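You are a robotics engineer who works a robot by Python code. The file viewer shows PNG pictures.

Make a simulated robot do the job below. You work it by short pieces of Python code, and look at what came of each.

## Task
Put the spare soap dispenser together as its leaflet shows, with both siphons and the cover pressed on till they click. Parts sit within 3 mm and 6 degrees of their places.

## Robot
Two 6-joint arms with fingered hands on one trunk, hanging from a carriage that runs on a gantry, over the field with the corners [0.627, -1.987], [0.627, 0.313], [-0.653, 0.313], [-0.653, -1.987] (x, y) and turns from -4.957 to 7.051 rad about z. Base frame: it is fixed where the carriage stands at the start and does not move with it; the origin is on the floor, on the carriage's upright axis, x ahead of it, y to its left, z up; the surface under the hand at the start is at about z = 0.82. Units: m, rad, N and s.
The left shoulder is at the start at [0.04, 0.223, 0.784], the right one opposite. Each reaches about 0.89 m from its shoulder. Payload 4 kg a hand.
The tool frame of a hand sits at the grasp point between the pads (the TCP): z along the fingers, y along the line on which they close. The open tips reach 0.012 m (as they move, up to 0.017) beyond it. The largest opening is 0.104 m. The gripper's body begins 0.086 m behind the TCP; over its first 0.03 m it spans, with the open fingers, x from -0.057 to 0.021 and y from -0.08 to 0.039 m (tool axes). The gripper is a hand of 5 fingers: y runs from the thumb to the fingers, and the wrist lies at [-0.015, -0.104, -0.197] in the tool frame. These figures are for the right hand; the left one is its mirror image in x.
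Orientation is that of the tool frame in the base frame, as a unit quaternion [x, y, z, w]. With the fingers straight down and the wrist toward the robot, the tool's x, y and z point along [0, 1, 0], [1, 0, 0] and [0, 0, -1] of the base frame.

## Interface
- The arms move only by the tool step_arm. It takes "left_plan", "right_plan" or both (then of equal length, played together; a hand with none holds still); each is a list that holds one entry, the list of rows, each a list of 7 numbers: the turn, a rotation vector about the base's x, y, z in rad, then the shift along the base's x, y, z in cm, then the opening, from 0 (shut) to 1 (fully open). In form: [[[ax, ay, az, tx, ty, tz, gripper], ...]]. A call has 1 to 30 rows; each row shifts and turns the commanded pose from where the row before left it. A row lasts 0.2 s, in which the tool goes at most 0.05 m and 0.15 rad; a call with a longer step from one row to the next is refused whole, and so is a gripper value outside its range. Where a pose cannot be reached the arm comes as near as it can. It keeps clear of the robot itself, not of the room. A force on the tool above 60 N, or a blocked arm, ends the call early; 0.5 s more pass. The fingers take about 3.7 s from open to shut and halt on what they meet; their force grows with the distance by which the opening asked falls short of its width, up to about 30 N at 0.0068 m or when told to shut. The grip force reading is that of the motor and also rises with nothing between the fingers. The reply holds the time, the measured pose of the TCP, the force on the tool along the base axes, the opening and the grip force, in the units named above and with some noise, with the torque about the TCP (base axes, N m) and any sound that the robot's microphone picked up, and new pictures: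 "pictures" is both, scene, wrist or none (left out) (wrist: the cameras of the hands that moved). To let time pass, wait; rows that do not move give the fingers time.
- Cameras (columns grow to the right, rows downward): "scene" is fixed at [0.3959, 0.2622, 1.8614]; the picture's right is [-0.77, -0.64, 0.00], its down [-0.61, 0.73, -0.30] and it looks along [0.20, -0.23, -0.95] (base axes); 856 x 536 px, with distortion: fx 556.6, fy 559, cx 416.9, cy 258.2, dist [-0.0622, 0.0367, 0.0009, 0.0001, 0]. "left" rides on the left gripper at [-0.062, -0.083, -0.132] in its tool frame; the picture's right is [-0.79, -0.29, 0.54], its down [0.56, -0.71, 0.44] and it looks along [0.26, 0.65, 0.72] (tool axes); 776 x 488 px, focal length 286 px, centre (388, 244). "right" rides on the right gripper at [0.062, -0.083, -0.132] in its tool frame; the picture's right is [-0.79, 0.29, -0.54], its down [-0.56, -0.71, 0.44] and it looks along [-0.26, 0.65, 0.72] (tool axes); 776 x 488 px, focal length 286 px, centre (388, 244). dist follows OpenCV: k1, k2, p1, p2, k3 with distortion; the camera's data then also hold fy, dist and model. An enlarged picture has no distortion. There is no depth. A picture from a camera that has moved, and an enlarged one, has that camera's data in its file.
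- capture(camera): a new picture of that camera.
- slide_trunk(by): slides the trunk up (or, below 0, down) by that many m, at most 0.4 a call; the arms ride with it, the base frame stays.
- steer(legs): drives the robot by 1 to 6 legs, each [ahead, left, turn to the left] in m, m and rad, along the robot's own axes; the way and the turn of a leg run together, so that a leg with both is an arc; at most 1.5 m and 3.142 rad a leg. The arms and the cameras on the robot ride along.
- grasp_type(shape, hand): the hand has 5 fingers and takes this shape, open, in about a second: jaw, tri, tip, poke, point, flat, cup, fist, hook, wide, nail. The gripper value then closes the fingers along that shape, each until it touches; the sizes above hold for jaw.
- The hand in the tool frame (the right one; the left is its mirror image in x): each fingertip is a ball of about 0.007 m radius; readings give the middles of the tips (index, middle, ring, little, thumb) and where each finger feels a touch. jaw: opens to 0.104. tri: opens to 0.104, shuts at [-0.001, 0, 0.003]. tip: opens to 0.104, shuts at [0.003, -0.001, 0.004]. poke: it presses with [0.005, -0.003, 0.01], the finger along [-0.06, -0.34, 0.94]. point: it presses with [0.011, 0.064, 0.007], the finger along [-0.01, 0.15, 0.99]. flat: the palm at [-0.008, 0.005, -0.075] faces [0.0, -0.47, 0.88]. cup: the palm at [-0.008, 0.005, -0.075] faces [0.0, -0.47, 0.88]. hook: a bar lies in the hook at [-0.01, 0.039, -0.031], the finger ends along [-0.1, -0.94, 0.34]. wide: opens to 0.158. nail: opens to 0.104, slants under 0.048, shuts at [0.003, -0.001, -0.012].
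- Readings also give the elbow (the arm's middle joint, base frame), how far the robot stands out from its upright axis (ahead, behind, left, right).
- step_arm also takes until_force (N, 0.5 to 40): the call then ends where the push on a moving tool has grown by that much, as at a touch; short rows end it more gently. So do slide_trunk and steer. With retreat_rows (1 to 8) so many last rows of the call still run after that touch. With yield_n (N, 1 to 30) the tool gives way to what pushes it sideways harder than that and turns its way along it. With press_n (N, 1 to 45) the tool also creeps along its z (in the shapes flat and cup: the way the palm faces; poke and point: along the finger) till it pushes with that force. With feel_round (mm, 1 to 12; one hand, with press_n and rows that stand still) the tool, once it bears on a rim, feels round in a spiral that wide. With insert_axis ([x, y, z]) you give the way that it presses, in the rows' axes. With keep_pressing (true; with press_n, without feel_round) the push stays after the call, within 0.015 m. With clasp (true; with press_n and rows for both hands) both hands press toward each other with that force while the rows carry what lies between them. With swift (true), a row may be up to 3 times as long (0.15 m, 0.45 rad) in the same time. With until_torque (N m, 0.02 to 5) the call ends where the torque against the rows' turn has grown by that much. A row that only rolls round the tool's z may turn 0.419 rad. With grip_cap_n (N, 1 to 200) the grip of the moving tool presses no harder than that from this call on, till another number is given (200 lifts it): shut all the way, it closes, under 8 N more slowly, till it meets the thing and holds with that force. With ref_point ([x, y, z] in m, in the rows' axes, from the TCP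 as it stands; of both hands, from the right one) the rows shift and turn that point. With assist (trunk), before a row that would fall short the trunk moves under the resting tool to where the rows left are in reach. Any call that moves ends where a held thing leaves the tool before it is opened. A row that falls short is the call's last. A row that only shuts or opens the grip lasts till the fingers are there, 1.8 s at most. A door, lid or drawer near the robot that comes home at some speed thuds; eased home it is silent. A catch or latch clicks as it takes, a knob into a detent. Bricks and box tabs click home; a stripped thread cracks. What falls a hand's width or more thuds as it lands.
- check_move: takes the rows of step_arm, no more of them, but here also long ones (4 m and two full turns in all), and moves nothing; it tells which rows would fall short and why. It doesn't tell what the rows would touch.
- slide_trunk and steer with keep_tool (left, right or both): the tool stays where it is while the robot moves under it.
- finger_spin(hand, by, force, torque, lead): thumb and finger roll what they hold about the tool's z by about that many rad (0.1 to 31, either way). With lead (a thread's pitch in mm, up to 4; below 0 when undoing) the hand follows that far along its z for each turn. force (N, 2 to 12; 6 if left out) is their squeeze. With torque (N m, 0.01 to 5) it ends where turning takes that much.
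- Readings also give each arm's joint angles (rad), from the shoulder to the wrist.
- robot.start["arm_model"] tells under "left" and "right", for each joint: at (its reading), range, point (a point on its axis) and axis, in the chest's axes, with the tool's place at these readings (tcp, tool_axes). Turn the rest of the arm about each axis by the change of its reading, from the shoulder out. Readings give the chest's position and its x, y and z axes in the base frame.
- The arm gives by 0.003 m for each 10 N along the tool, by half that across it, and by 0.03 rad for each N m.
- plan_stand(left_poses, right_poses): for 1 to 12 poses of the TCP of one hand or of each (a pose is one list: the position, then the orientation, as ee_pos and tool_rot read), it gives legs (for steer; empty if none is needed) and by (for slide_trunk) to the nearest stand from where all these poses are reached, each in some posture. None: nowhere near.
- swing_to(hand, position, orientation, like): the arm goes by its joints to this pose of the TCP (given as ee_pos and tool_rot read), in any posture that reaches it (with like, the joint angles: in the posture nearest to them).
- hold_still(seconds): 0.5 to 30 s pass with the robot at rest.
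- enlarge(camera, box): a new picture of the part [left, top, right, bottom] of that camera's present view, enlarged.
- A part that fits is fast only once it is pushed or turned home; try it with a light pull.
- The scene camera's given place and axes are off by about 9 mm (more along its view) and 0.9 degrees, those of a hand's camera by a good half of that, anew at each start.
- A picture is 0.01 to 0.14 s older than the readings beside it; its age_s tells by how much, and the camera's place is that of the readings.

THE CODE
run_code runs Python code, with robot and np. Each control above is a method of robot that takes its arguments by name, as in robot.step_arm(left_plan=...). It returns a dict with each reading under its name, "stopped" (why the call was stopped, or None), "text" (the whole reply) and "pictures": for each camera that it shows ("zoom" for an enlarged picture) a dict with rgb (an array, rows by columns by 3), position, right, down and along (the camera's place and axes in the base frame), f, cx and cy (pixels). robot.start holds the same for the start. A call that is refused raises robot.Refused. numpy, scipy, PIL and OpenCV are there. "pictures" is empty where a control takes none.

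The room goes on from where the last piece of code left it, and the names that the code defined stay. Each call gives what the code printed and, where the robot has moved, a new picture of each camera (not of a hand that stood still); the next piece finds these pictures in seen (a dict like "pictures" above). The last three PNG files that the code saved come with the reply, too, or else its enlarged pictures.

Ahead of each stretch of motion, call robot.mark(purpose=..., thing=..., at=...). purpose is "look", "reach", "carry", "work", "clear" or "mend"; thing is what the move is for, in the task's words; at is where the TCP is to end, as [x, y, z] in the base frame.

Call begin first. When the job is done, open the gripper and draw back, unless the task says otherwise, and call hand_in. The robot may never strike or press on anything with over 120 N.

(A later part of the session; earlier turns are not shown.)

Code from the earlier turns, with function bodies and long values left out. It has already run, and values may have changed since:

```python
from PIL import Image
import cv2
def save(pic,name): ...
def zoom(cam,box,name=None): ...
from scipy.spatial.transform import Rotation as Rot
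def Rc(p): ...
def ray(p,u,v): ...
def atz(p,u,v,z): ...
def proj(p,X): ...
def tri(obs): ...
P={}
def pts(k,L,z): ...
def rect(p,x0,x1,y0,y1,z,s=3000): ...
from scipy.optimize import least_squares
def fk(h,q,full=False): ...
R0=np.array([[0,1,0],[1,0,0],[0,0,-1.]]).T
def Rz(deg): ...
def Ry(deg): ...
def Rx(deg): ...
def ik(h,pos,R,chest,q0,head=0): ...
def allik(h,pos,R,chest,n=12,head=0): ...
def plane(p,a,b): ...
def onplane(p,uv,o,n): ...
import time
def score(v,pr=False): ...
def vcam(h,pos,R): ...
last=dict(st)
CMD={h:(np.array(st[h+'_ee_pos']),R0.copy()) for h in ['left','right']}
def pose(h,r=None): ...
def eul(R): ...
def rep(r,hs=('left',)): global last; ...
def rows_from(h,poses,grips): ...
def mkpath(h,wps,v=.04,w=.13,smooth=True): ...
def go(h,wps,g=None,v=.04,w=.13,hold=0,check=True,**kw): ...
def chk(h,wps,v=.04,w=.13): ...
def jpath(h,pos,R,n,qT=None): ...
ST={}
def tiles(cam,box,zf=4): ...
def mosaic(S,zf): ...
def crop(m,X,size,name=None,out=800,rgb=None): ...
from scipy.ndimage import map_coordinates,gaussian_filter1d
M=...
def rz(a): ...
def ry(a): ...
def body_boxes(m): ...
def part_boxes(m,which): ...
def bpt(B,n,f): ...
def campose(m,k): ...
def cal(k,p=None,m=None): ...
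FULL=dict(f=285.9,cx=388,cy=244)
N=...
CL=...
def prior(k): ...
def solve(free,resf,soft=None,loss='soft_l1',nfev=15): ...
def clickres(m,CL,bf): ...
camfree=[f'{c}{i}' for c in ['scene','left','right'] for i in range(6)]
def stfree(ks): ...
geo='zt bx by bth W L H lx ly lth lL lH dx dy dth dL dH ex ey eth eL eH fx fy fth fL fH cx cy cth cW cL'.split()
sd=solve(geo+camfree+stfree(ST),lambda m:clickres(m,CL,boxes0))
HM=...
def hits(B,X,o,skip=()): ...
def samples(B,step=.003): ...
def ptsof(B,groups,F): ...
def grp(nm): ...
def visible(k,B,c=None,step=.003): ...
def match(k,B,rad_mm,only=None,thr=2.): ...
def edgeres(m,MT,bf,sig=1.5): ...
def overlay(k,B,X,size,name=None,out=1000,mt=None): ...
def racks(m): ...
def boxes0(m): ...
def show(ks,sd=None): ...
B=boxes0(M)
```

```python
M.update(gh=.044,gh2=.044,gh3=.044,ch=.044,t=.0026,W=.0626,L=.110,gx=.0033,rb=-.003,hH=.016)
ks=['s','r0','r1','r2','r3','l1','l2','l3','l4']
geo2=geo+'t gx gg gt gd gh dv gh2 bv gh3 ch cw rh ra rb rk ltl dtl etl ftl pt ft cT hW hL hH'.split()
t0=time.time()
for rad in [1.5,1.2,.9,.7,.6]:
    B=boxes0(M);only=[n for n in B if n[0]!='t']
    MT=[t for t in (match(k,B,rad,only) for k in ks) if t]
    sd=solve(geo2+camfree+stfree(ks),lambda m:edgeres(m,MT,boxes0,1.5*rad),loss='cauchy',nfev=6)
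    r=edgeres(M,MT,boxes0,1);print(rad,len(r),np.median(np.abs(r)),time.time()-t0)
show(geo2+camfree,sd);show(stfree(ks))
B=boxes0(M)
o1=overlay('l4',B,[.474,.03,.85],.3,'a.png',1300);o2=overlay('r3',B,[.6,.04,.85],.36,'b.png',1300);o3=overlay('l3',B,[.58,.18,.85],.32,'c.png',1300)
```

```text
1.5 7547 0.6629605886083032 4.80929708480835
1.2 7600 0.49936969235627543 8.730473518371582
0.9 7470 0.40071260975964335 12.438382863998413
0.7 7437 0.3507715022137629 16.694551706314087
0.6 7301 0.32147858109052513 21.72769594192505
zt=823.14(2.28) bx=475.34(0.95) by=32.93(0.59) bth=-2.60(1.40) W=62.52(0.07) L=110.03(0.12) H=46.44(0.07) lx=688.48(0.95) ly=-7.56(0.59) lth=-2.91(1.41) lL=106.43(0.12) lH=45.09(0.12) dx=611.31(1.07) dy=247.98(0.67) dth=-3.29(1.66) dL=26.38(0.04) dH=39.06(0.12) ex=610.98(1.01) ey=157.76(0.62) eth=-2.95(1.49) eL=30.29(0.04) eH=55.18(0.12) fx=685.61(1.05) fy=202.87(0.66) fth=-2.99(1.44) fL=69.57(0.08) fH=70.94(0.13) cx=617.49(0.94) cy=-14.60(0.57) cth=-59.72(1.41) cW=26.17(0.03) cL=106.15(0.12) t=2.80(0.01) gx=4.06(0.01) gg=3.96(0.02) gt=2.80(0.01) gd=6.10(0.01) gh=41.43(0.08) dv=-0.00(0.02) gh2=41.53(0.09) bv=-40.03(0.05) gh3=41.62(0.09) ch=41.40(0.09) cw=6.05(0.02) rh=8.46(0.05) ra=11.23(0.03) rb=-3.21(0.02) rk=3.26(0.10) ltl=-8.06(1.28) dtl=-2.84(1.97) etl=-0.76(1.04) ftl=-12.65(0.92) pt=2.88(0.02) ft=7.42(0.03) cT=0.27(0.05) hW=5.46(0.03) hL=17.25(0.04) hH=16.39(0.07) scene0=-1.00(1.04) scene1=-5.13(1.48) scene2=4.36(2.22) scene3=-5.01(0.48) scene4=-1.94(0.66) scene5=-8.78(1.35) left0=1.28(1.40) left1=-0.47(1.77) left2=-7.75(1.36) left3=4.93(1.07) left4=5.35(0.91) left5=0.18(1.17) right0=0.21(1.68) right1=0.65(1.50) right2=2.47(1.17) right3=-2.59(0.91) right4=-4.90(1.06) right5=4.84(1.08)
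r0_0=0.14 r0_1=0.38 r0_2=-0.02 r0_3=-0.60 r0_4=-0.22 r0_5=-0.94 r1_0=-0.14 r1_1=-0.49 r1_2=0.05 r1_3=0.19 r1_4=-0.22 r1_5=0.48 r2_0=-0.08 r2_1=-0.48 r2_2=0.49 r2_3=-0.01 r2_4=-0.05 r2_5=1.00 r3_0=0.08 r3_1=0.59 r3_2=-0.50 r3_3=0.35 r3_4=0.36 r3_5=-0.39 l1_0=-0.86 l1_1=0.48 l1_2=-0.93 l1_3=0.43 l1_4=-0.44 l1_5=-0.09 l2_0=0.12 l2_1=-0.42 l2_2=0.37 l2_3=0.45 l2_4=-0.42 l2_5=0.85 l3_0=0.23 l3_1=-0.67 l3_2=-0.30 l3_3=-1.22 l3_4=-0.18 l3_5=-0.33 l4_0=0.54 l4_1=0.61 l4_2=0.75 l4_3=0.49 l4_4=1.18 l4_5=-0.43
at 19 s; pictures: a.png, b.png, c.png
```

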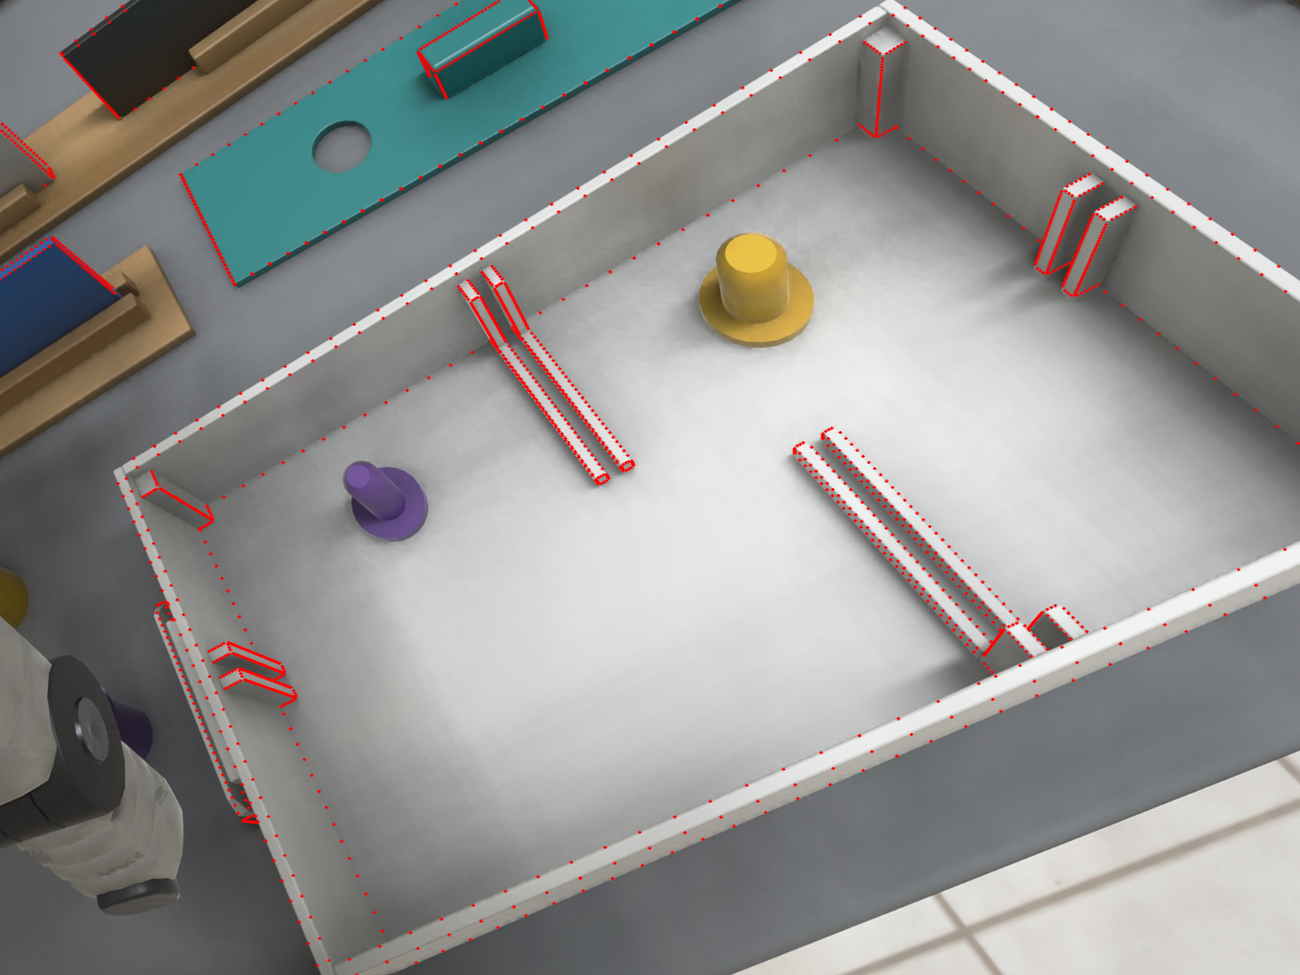

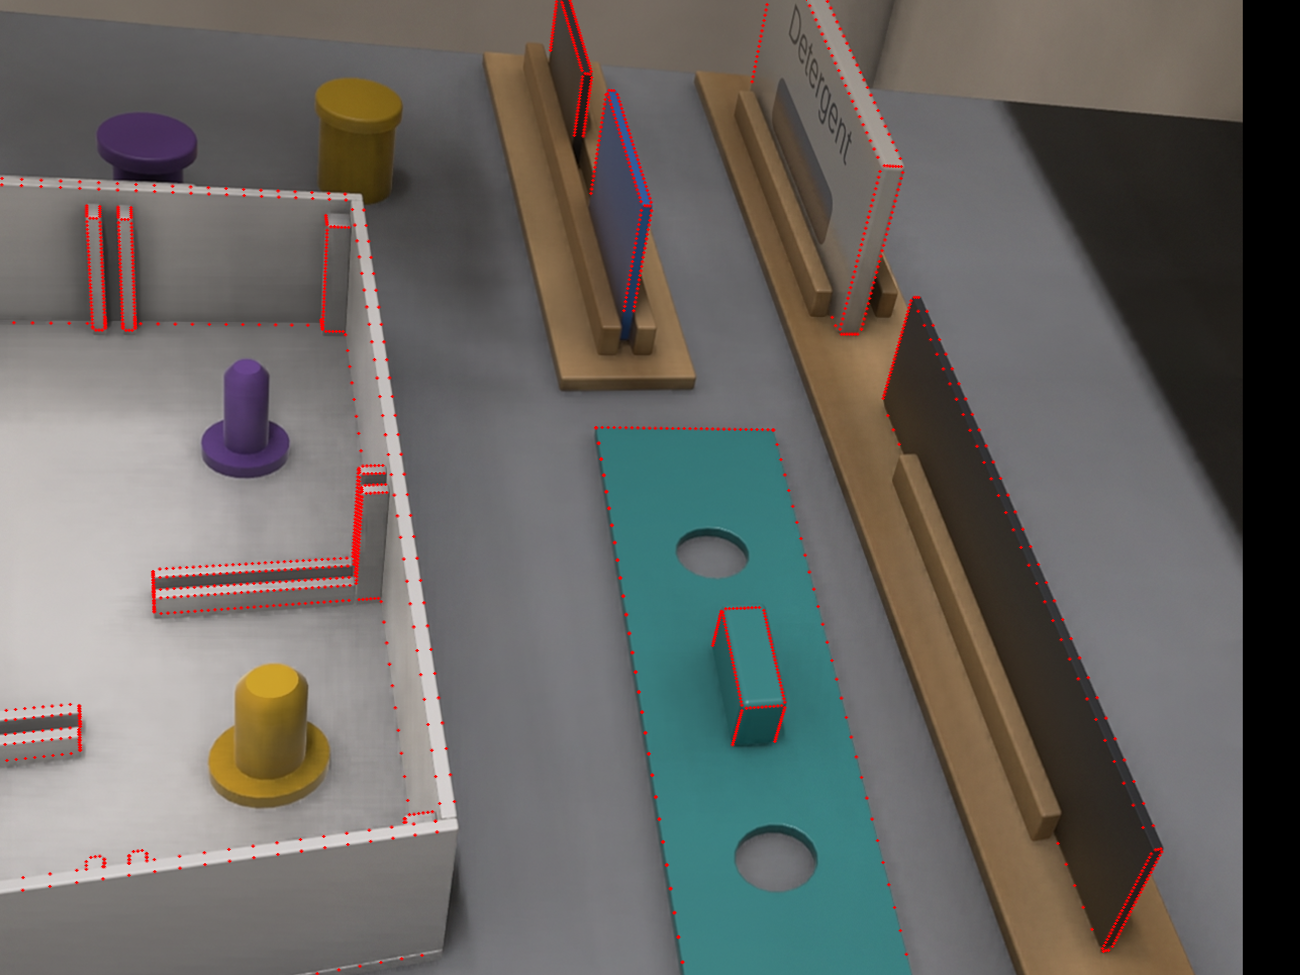

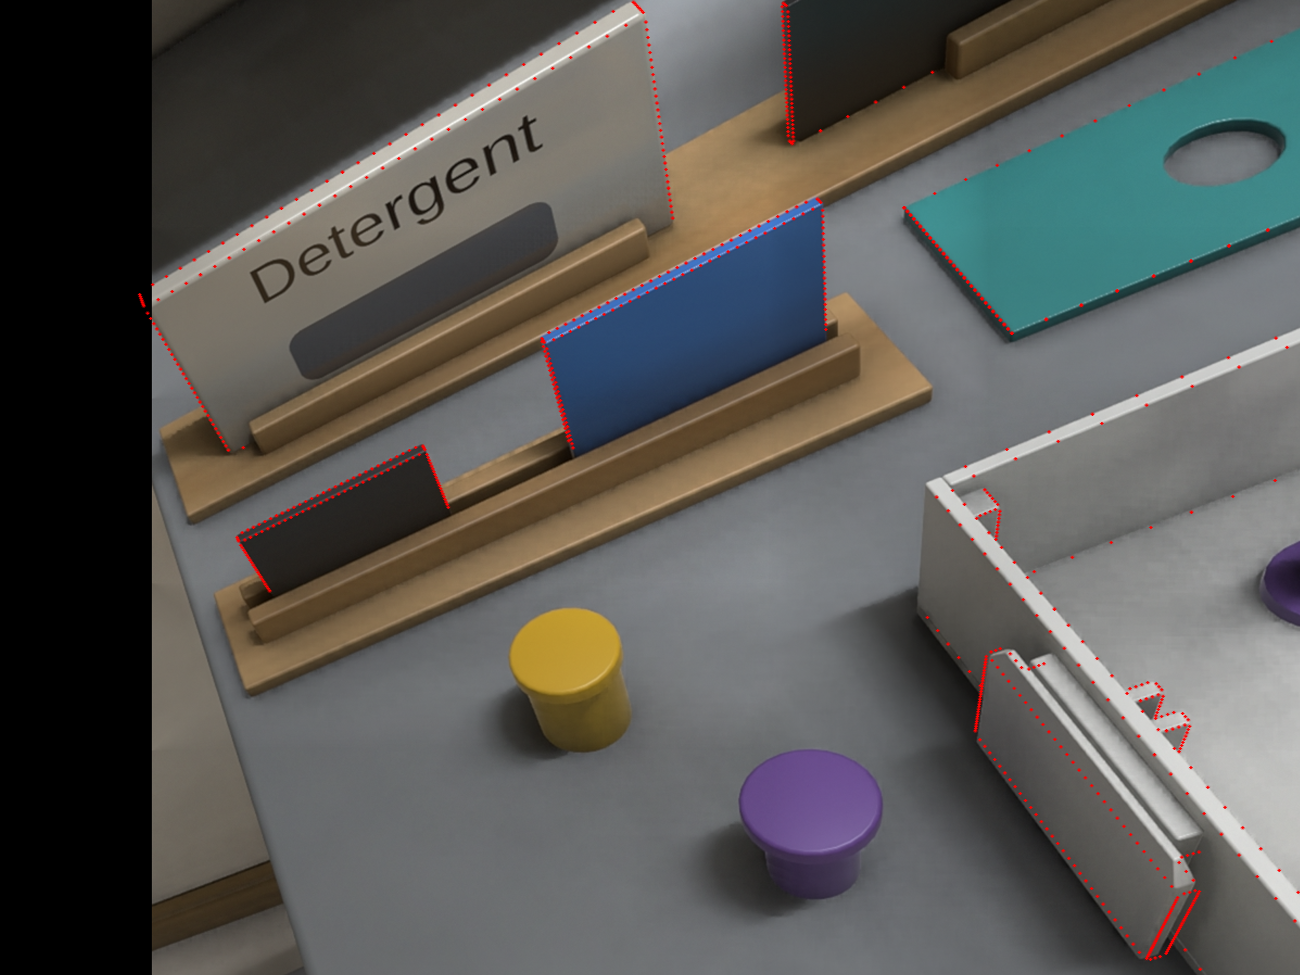

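```python
d=.0025;M['zt']-=d
for k in 'H gh gh2 gh3 ch rh rk cT hH th'.split(): M[k]+=d
M['fl']=.004
_bb=body_boxes
def body_boxes(m):
    B=_bb(m)
    for n,(o,R,lo,hi) in B.items():
        if n[0] in 'grc': lo[2]=m['fl']
    B['_floor']=(o,R,np.array([-m['W']+.001,-m['L']+.001,0]),np.array([m['W']-.001,m['L']-.001,m['fl']]))
    return B
for rad in [1.2,.9,.7,.6]:
    B=boxes0(M);only=[n for n in B if n[0]!='t']
    MT=[t for t in (match(k,B,rad,only) for k in ks) if t]
    sd=solve(geo2+['fl']+camfree+stfree(ks),lambda m:edgeres(m,MT,boxes0,1.5*rad),loss='cauchy',nfev=6)
show(geo2+['fl']+camfree,sd)
MT0=MT
def sheet(ims,name,cols=3):
    h,w=ims[0].shape[:2];rows=int(np.ceil(len(ims)/cols));S=np.zeros((rows*h,cols*w,3),np.uint8)
    for i,im in enumerate(ims): S[i//cols*h:(i//cols+1)*h,i%cols*w:(i%cols+1)*w]=im
    Image.fromarray(S).save(name)
def circ(v,a): return np.c_[v[0]+v[3]*np.cos(a),v[1]+v[3]*np.sin(a),np.full(len(a),v[2])]
def edge_at(k,uv,tg,rad,thr=1.5):
    if 'fl' not in ST[k]: ST[k]['fl']=cv2.GaussianBlur(np.sqrt(ST[k]['m']['rgb'].astype(np.float32)+8)*22,(0,0),.8)
    im=ST[k]['fl'];ss=np.arange(-30,30.1,.5);nr=np.array([-tg[1],tg[0]])
    g=uv+ss[:,None,None]*nr+np.arange(-1,2)[None,:,None]*tg
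    pr=cv2.remap(im,g[...,0].astype(np.float32),g[...,1].astype(np.float32),cv2.INTER_CUBIC).mean(1)
    gm=np.sqrt((gaussian_filter1d(pr,1.5,axis=0,order=1)**2).mean(1))*2
    pk=np.where((gm[1:-1]>gm[:-2])&(gm[1:-1]>=gm[2:])&(gm[1:-1]>thr)&(np.abs(ss[1:-1])<=rad))[0]+1
    if not len(pk): return None
    j=pk[np.argmax(np.sqrt(gm[pk])*np.exp(-(ss[pk]/rad)**2))]
    return uv+(ss[j]+.25*(gm[j-1]-gm[j+1])/(gm[j-1]-2*gm[j]+gm[j+1]))*nr,nr
def fitcircle(v,views,rads=(1.5,1.,.7,.5),fix=None):
    v=np.array(v,float);a=np.linspace(0,2*np.pi,48,endpoint=False)
    for rad in rads:
        obs=[]
        for k in views:
            c=cal(k);uv=proj(c,circ(v,a));tg=proj(c,circ(v,a+.01))-uv;tg/=np.linalg.norm(tg,axis=1)[:,None]
            e=[(i,edge_at(k,uv[i],tg[i],max(1.5,rad*1e-3*c['f']/((v[:3]-c['position'])@c['along'])))) for i in range(len(a))];e=[x for x in e if x[1]]
            if e: obs.append((c,a[[x[0] for x in e]],np.array([x[1][0] for x in e]),np.array([x[1][1] for x in e])))
        v0=v.copy();w=np.zeros(4);w[list(fix or [])]=1e6
        s=least_squares(lambda x:np.concatenate([((proj(c,circ(x,aa))-u)*n).sum(1) for c,aa,u,n in obs]+[(x-v0)*w]),v,x_scale=1e-3,loss='cauchy');v=s.x
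    print(v*1000,'med',np.median(np.abs(s.fun)).round(2),len(s.fun));return v
def ovc(k,vs,size=.06,out=400):
    c=crop(cal(k),vs[0][:3],size,None,out);im=c['rgb'].copy()
    for v in vs:
        for a in proj(c,circ(v,np.linspace(0,6.28,40))): cv2.circle(im,(int(a[0]*16),int(a[1]*16)),12,(255,0,0),-1,cv2.LINE_AA,4)
    return im
C={}
i0={'ys':tri([(cal('s',P['sB']),139,353),(cal('r2',P['r2A']),619,96)])[0],'ps':tri([(cal('s',P['sB']),336,406),(cal('r2',P['r2A']),342,166)])[0],
'yp':tri([(cal('s',P['sA']),361,241),(cal('r2',P['r2C']),536,445),(cal('r0',P['r0A']),177,309)])[0],'pp':tri([(cal('s',P['sB']),504,107),(cal('r2',P['r2C']),613,70)])[0]}
print(i0);ims=[]
for n,r_,vw in [('ys',.012,['s','r2','r3','l3','l2']),('ps',.012,['s','r2','r3','l3','l2']),('yp',.005,['s','r0','r2','r3','l4']),('pp',.003,['s','r2','r3','l3','l4'])]:
    C[n]=fitcircle([*i0[n],r_],vw);ims+=[ovc(k,[C[n]],.05,300) for k in vw]
for n,uv in [('h1',(555,243)),('h2',(401,395))]:
    vw=['s','r0','r1','r3','l4'];C[n]=fitcircle([*atz(cal('s',P['sC']),*uv,M['zt']+M['cT']),.01],vw);ims+=[ovc(k,[C[n]],.05,300) for k in vw]
    print('in cover',rz(M['cth']).T@(C[n][:3]-[M['cx'],M['cy'],M['zt']])*1000)
for n in ['yp','pp']: print('in body',rz(M['bth']).T@(C[n][:3]-[M['bx'],M['by'],M['zt']])*1000)
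sheet(ims,'a.png',5)
```

```text
zt=820.24(2.28) bx=475.48(0.95) by=32.93(0.59) bth=-1.89(1.41) W=62.54(0.07) L=110.10(0.12) H=49.49(0.08) lx=688.68(0.96) ly=-7.51(0.59) lth=-2.05(1.41) lL=106.46(0.12) lH=45.16(0.12) dx=611.25(1.08) dy=248.08(0.67) dth=-2.24(1.66) dL=26.38(0.04) dH=38.89(0.12) ex=611.03(1.02) ey=157.85(0.62) eth=-1.95(1.49) eL=30.30(0.04) eH=55.07(0.12) fx=685.65(1.06) fy=203.01(0.66) fth=-1.84(1.44) fL=69.59(0.08) fH=70.90(0.13) cx=617.63(0.94) cy=-14.60(0.57) cth=-58.82(1.42) cW=26.22(0.03) cL=106.22(0.12) t=2.82(0.01) gx=4.02(0.01) gg=4.05(0.02) gt=2.71(0.01) gd=6.07(0.01) gh=44.44(0.09) dv=-0.05(0.02) gh2=44.57(0.09) bv=-40.07(0.05) gh3=44.51(0.10) ch=44.45(0.10) cw=6.01(0.02) rh=11.41(0.06) ra=11.27(0.03) rb=-3.25(0.03) rk=6.53(0.10) ltl=-9.11(1.29) dtl=-1.31(1.92) etl=-0.82(0.97) ftl=-13.33(0.92) pt=2.88(0.02) ft=7.41(0.03) cT=3.61(0.05) hW=5.47(0.03) hL=17.36(0.04) hH=19.88(0.08) fl=26.79(43.97) scene0=-1.57(1.05) scene1=-3.45(1.48) scene2=3.83(2.22) scene3=-3.29(0.49) scene4=-1.53(0.68) scene5=-9.20(1.35) left0=0.95(1.41) left1=-0.11(1.77) left2=-7.79(1.36) left3=5.60(1.08) left4=5.72(0.91) left5=-1.09(1.18) right0=0.54(1.68) right1=0.46(1.50) right2=2.33(1.17) right3=-2.05(0.92) right4=-5.22(1.07) right5=4.13(1.09)
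{'ys': array([0.544 , 0.2142, 0.8536]), 'ps': array([0.4886, 0.1877, 0.8532]), 'yp': array([ 0.5079, -0.0202,  0.8548]), 'pp': array([0.5083, 0.0856, 0.8546])}
[544.2393 214.43   853.5401  11.77  ] med 0.28 239
[488.9052 187.8922 853.6465  11.675 ] med 0.46 237
[507.9549 -20.2363 855.0201   5.0044] med 0.16 243
[508.1587  85.9668 855.0248   2.999 ] med 0.11 236
[614.4628 -67.5736 823.8001  10.1723] med 0.33 244
in cover [ -0.0442 -53.0649   3.5566]
[620.7008  38.3712 823.829   10.1556] med 0.31 243
in cover [-0.0449 53.0634  3.5854]
in body [ 32.5792 -53.1017  34.7765]
in body [32.5818 53.1016 34.7813]
at 19 s; pictures: a.png
```

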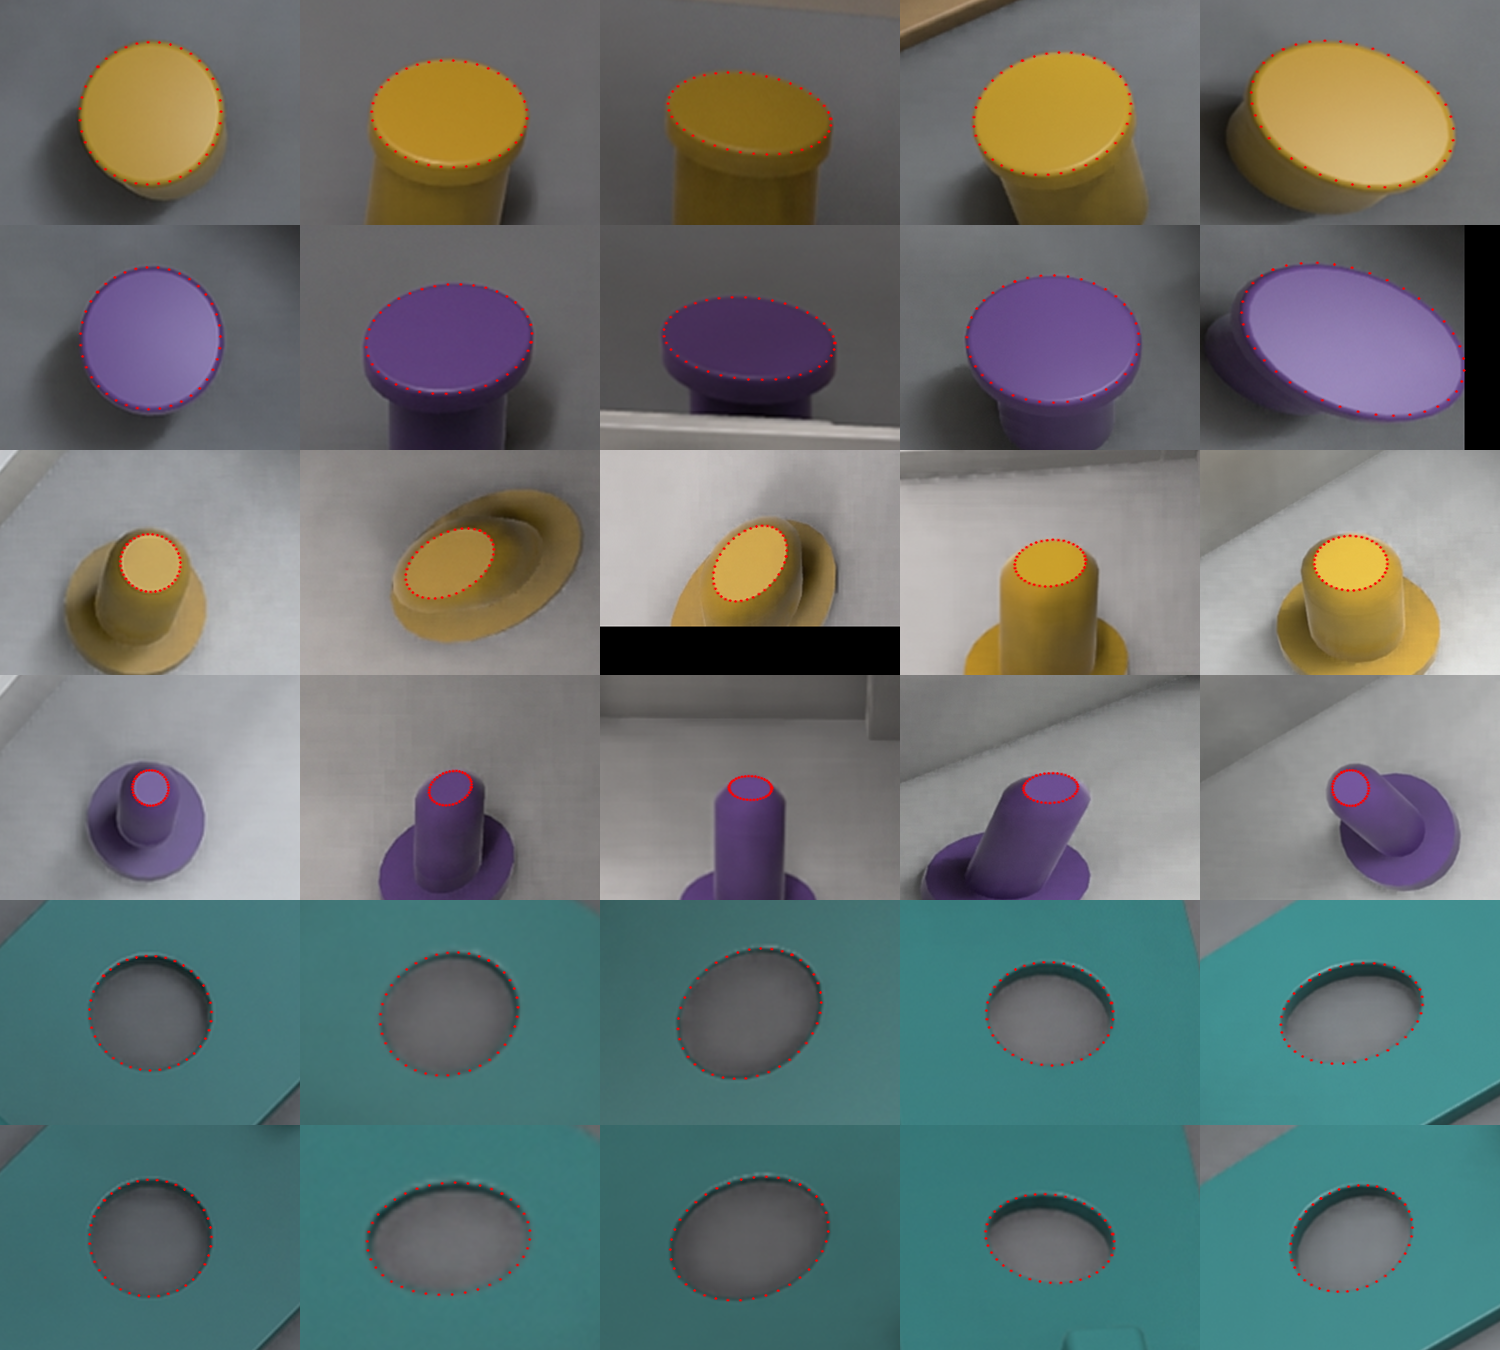

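```python
M['fl']=.0044
for rad in [.8,.6]:
    B=boxes0(M);only=[n for n in B if n[0]!='t']
    MT0=[t for t in (match(k,B,rad,only) for k in ks) if t]
    sd=solve(geo2+camfree+stfree(ks),lambda m:edgeres(m,MT0,boxes0,1.5*rad),loss='cauchy',nfev=6)
show(geo2+camfree)
o,n=plane(cal('s',P['sI']),(218,536),(737,0))
print('shelf low edge',onplane(cal('r0',P['r0C']),(88,0),o,n),onplane(cal('r0',P['r0C']),(588,408),o,n))
topz=M['zt']+M['rk']+M['lH'];GP=np.array([M['lx']-.0003,M['ly']-.001,topz-.0085]);print(GP)
wp=[([.62,.03,.935],R0),([GP[0],GP[1],.897],R0)]
chk('left',wp+[(GP,R0)])
robot.mark(purpose='reach',thing='long divider',at=GP.tolist())
r=rep(robot.grasp_type(shape='tri',hand='left'));print(r['left_fingertips'])
r=go('left',wp,g=.28,v=.025);print(r['left_fingertips'])
```

```text
zt=820.11 bx=475.59 by=32.84 bth=-2.25 W=62.55 L=110.11 H=49.50 lx=688.82 ly=-7.69 lth=-2.45 lL=106.48 lH=45.15 dx=611.47 dy=247.96 dth=-2.62 dL=26.39 dH=38.89 ex=611.23 ey=157.73 eth=-2.32 eL=30.30 eH=55.07 fx=685.88 fy=202.87 fth=-2.29 fL=69.60 fH=70.92 cx=617.75 cy=-14.75 cth=-59.30 cW=26.23 cL=106.23 t=2.82 gx=4.02 gg=4.05 gt=2.71 gd=6.08 gh=44.45 dv=-0.05 gh2=44.58 bv=-40.08 gh3=44.53 ch=44.48 cw=6.03 rh=11.42 ra=11.27 rb=-3.24 rk=6.55 ltl=-9.07 dtl=-1.40 etl=-1.04 ftl=-13.77 pt=2.88 ft=7.41 cT=3.61 hW=5.48 hL=17.34 hH=19.87 scene0=-1.78 scene1=-3.67 scene2=3.85 scene3=-3.36 scene4=-1.33 scene5=-8.86 left0=1.03 left1=-0.23 left2=-7.66 left3=5.82 left4=5.74 left5=-0.85 right0=0.53 right1=0.65 right2=2.31 right3=-1.99 right4=-4.78 right5=4.43
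shelf low edge [0.7341 0.0594 1.025 ] [ 0.7343 -0.1447  1.0247]
[ 0.6885 -0.0087  0.8633]
every row is in reach
left fingertips at the last pose, as now bent (base frame): [[0.747, -0.02, 0.861], [0.748, 0.001, 0.86], [0.748, 0.022, 0.864], [0.744, 0.046, 0.882], [0.63, -0.009, 0.862]]
t 20.4 stopped None []
  left [0.4877 0.1159 0.9995] eul [ 0.16 -0.24  0.08] F [0.1, 0.0, -0.2] T [-0.01, -0.02, -0.01] w 0.1041 ff 0.0 | cmd [0.4877 0.1163 0.9994]
[[-0.011, 0.0581, 0.0021], [0.0099, 0.059, 0.004], [0.0258, -0.0084, -0.0494], [0.0424, -0.0102, -0.0563], [0.0003, -0.059, 0.0015]]
t 23.7 stopped None []
  left [ 0.6892 -0.0078  0.8975] eul [ 0.   -0.16 -0.  ] F [-0.1, -0.2, -0.5] T [-0.02, -0.01, 0.0] w 0.0294 ff 0.0 | cmd [ 0.6885 -0.0087  0.897 ]
[[-0.0073, 0.0228, 0.0033], [0.0099, 0.0209, 0.0034], [0.0263, -0.0069, -0.0548], [0.042, -0.0098, -0.0619], [-0.0004, -0.0214, 0.0031]]
at 24 s; pictures: scene, left
```

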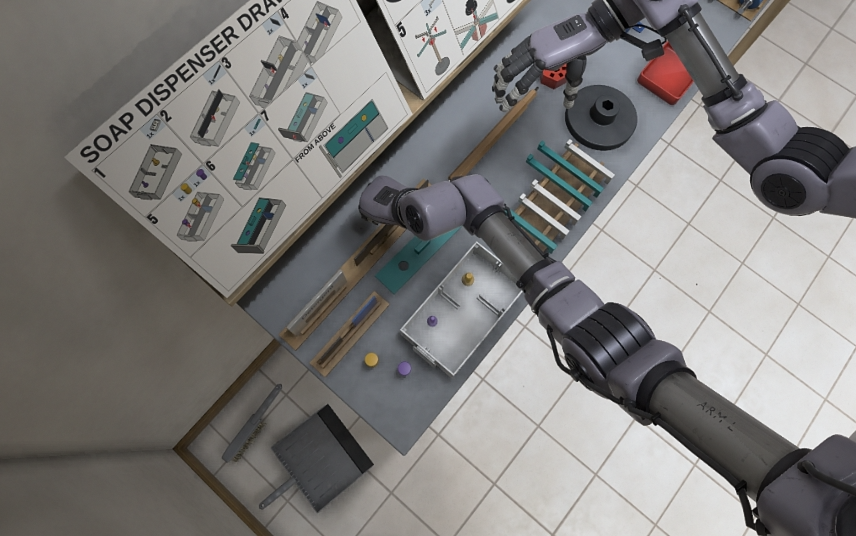

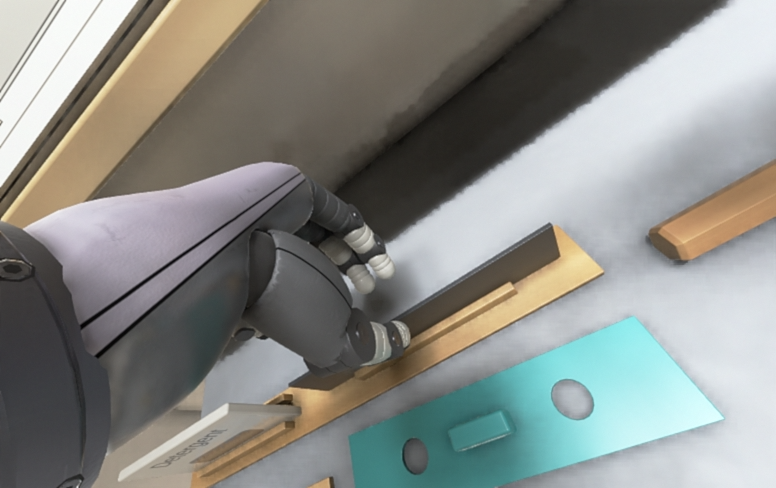

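```python
HMT=np.array([(0,215),(70,200),(260,155),(310,160),(400,255),(398,285),(365,300),(415,320),(415,350),(360,380),(300,378),(245,345),(110,460),(100,488),(0,488)],np.float32)
def station(k,cam,box,zf,hm=None):
    ST[k]=dict(cam=cam,pics=tiles(cam,box,zf),lh=pose('left'),tips=np.array(last['left_fingertips']));mosaic(ST[k],zf)
    if hm is not None: ST[k]['hm']=hm
    elif cam=='left': ST[k]['hm']=[HMT]
    if cam=='right' and RPARK: 
        ST[k]['pics'][0].update({a:ST[RPARK]['pics'][0][a] for a in ['position','right','down','along']})
        for i in range(6): M[f'{k}_{i}']=M[f'{RPARK}_{i}']
RPARK='r3'
def fit(ks,bf,free,rads=(1.5,1.,.7,.5),only=None,soft=None,cams=True):
    for rad in rads:
        B=bf(M);on=only or [n for n in B if n[0]!='t']
        MT=[t for t in (match(k,B,rad,on) for k in ks) if t]
        sd=solve(free+(stfree(ks) if cams else []),lambda m:edgeres(m,MT,bf,max(1.,1.5*rad)),loss='cauchy',nfev=8,soft=soft)
    print('fit',[(t['k'],len(t['uv']),np.median(np.abs(edgeres(M,[t],bf,1))).round(2).item()) for t in MT]);show(free+(stfree(ks) if cams else []),sd)
    return MT
station('l5','left',[110,210,730,488],3);station('r5','right',[250,170,380,350],6)
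mt5=fit(['l5'],boxes0,[],(2,1.5,1,.7,.5),only=['l','c','f','h'])
def tipsov(k,X,size,B=None,out=700):
    c=overlay(k,B or boxes0(M),X,size,None,out);im=c['ov'];p,R=ST[k]['lh']
    for t in ST[k]['tips']:
        w=p+R@t;u=proj(c,w)[0];cv2.circle(im,(int(u[0]),int(u[1])),int(.007*c['f']/((w-c['position'])@c['along'])),(0,255,0),1,cv2.LINE_AA)
    return im
sheet([tipsov('r5',[.689,-.008,.89],.13),tipsov('l5',[.689,-.008,.89],.13)],'a.png',2)
```

```text
fit [('l5', 283, 0.49)]
l5_0=0.97(0.11) l5_1=-1.97(0.13) l5_2=0.33(0.10) l5_3=1.23(0.69) l5_4=0.36(0.48) l5_5=-0.51(0.26)
at 24 s; pictures: a.png
```

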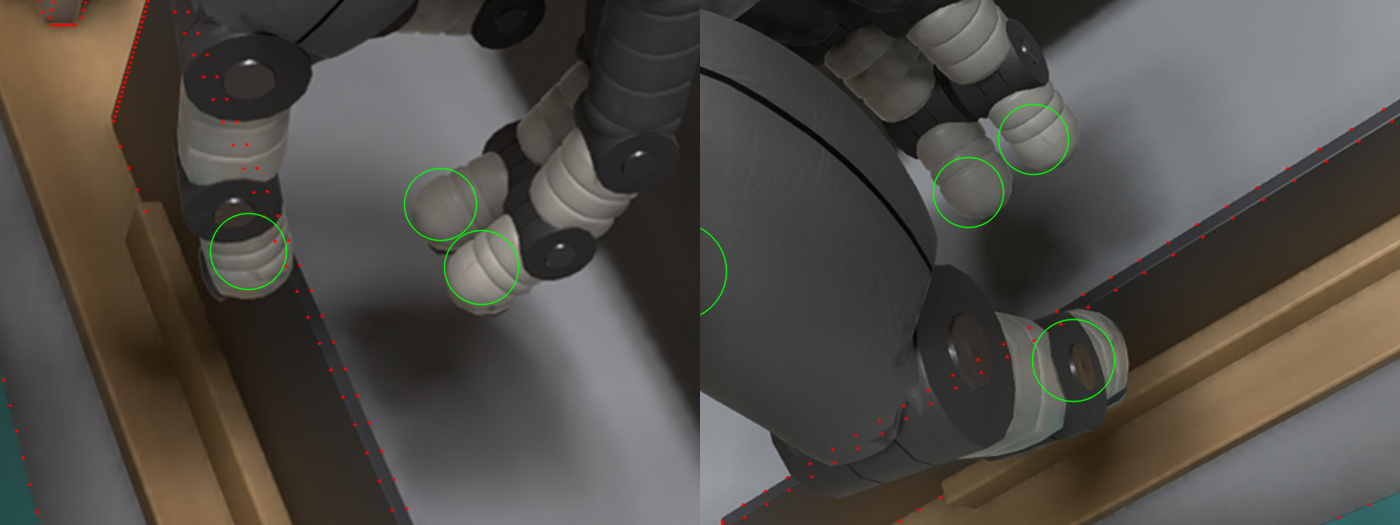

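```python
GP=np.array([.6878,-.008,.8630])
r=go('left',[(GP,R0)],g=.14,v=.01)
r=go('left',[],g=0.,hold=3);print(r['text'])
```

```text
t 25.0 stopped None []
  left [ 0.6868 -0.0082  0.8631] eul [ 0.   -0.16 -0.  ] F [-0.8, 0.3, -0.2] T [-0.03, -0.01, -0.02] w 0.0148 ff 0.1 | cmd [ 0.6878 -0.008   0.863 ]
t 26.5 stopped None []
  left [ 0.6871 -0.0083  0.8631] eul [ 0.   -0.32 -0.  ] F [0.4, -0.7, 0.0] T [-0.04, -0.06, -0.07] w 0.0003 ff 30.4 | cmd [ 0.6878 -0.008   0.863 ]
time_s: 26.5
left_ee_pos: [0.6871, -0.0083, 0.8631]
left_tool_rot: [0.707, 0.707, 0.002, 0.002]
left_force: [0.4, -0.7, 0.0]
left_mean force: [0.29, -0.15, 0.11]
left_torque: [-0.04, -0.06, -0.07]
left_grip_width: 0.0003
left_finger_force: 30.4
left_shape: tri
left_fingertips: [[-0.0068, 0.0048, 0.0036], [0.0092, 0.0049, 0.0028], [0.0262, -0.0071, -0.0607], [0.0419, -0.0098, -0.0662], [0.001, -0.0059, 0.0025]]
left_touch: [[-0.0059, 0.001, 0.0036], [0.0096, 0.0003, 0.0036], -, -, [0.0008, -0.0021, 0.0025]]
left_joint angles: [0.663, -0.073, 0.0, 0.478, -0.41, -0.539, 0.536]
left_elbow: [0.2969, 0.033, 1.1949]
right_ee_pos: [0.5802, -0.2443, 1.0959]
right_tool_rot: [0.323, 0.929, 0.165, -0.077]
right_force: [-0.9, 0.0, 0.2]
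right_mean force: [0.15, 0.01, 0.01]
right_torque: [0.01, 0.03, 0.02]
right_grip_width: 0.1036
right_finger_force: 0.1
right_shape: jaw
right_fingertips: [[0.0109, 0.0584, 0.0032], [-0.0098, 0.0592, 0.0046], [-0.031, 0.0591, 0.0004], [-0.0544, 0.0546, -0.0178], [0.0008, -0.0585, 0.0017]]
right_joint angles: [0.693, -0.188, 0.0, 1.251, 0.728, -1.576, -0.785]
right_elbow: [0.2268, -0.3175, 1.208]
left joints allow a turn about the tool's z of: [0.524, -0.349]
trunk travel left (down, up): [-0.702, 0.098]
robot x, y, heading: [-0.0102, -0.0977, -0.221]
stands out: [0.707, 0.094, 0.309, 0.288]
chest position: [-0.0105, -0.1013, 1.4488]
chest axes: [[0.9755, -0.2201, 0.0001], [0.2201, 0.9755, 0.0], [-0.0001, 0.0, 1.0]]
at 26 s; pictures: scene, left
```

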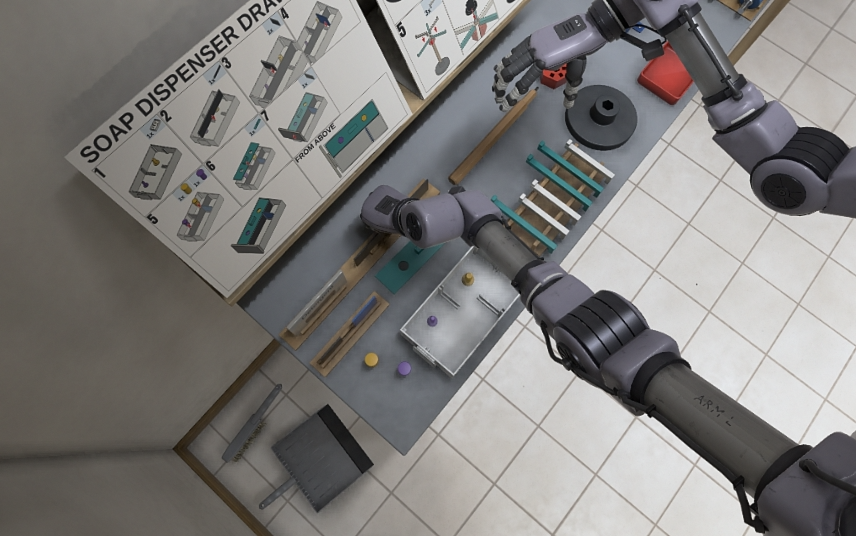

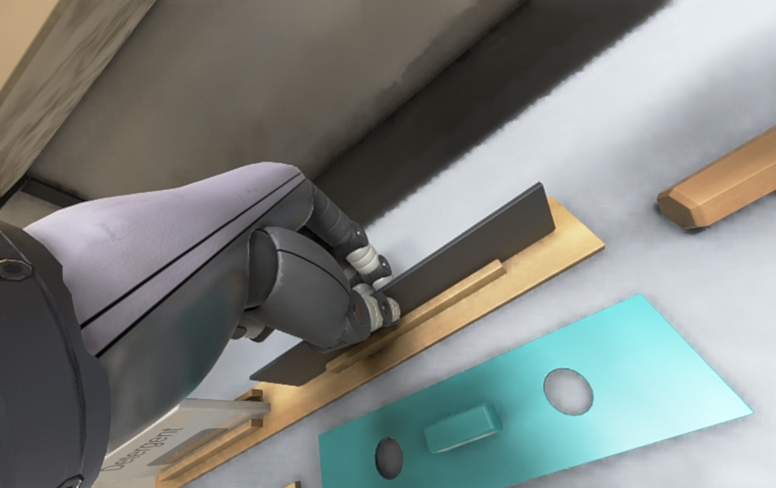

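```python
robot.mark(purpose='carry',thing='long divider',at=[.479,.0325,.861])
def seq(h,segs):
    sv=CMD[h];out=[]
    for p,R,v in segs:
        out+=mkpath(h,[(p,R)],v);CMD[h]=out[-1]
    CMD[h]=sv;return out
def gos(h,segs,**kw): return go(h,seq(h,segs),v=.0499,w=.1499,**kw)
r=gos('left',[(GP+[0,0,.02],R0,.007),([.66,-.008,.91],R0,.02),([.58,.0,.922],R0,.028),([.50,.028,.92],R0,.028),([.479,.0325,.914],R0,.012)]);print(r['left_fingertips'],r['left_touch'])
station('l6','left',[200,140,620,420],4);station('r6','right',[90,130,260,350],6)
save(ST['l6']['m'],'a.png');save(ST['r6']['m'],'b.png')
```

```text
t 29.8 stopped None []
  left [0.4786 0.0321 0.9148] eul [ 0.   -0.24  0.08] F [0.8, -0.3, 0.1] T [-0.02, 0.0, 0.0] w 0.0003 ff 30.3 | cmd [0.479  0.0325 0.914 ]
[[-0.0057, 0.0057, 0.0032], [0.0101, 0.0037, 0.0029], [0.0266, -0.0039, -0.0648], [0.0428, -0.0068, -0.0697], [-0.0015, -0.0063, 0.0015]] [[-0.0071, 0.0012, 0.0044], [0.0087, 0.0007, 0.0028], None, None, [0.0, -0.0015, 0.0029]]
at 30 s; pictures: scene, left, a.png, b.png
```

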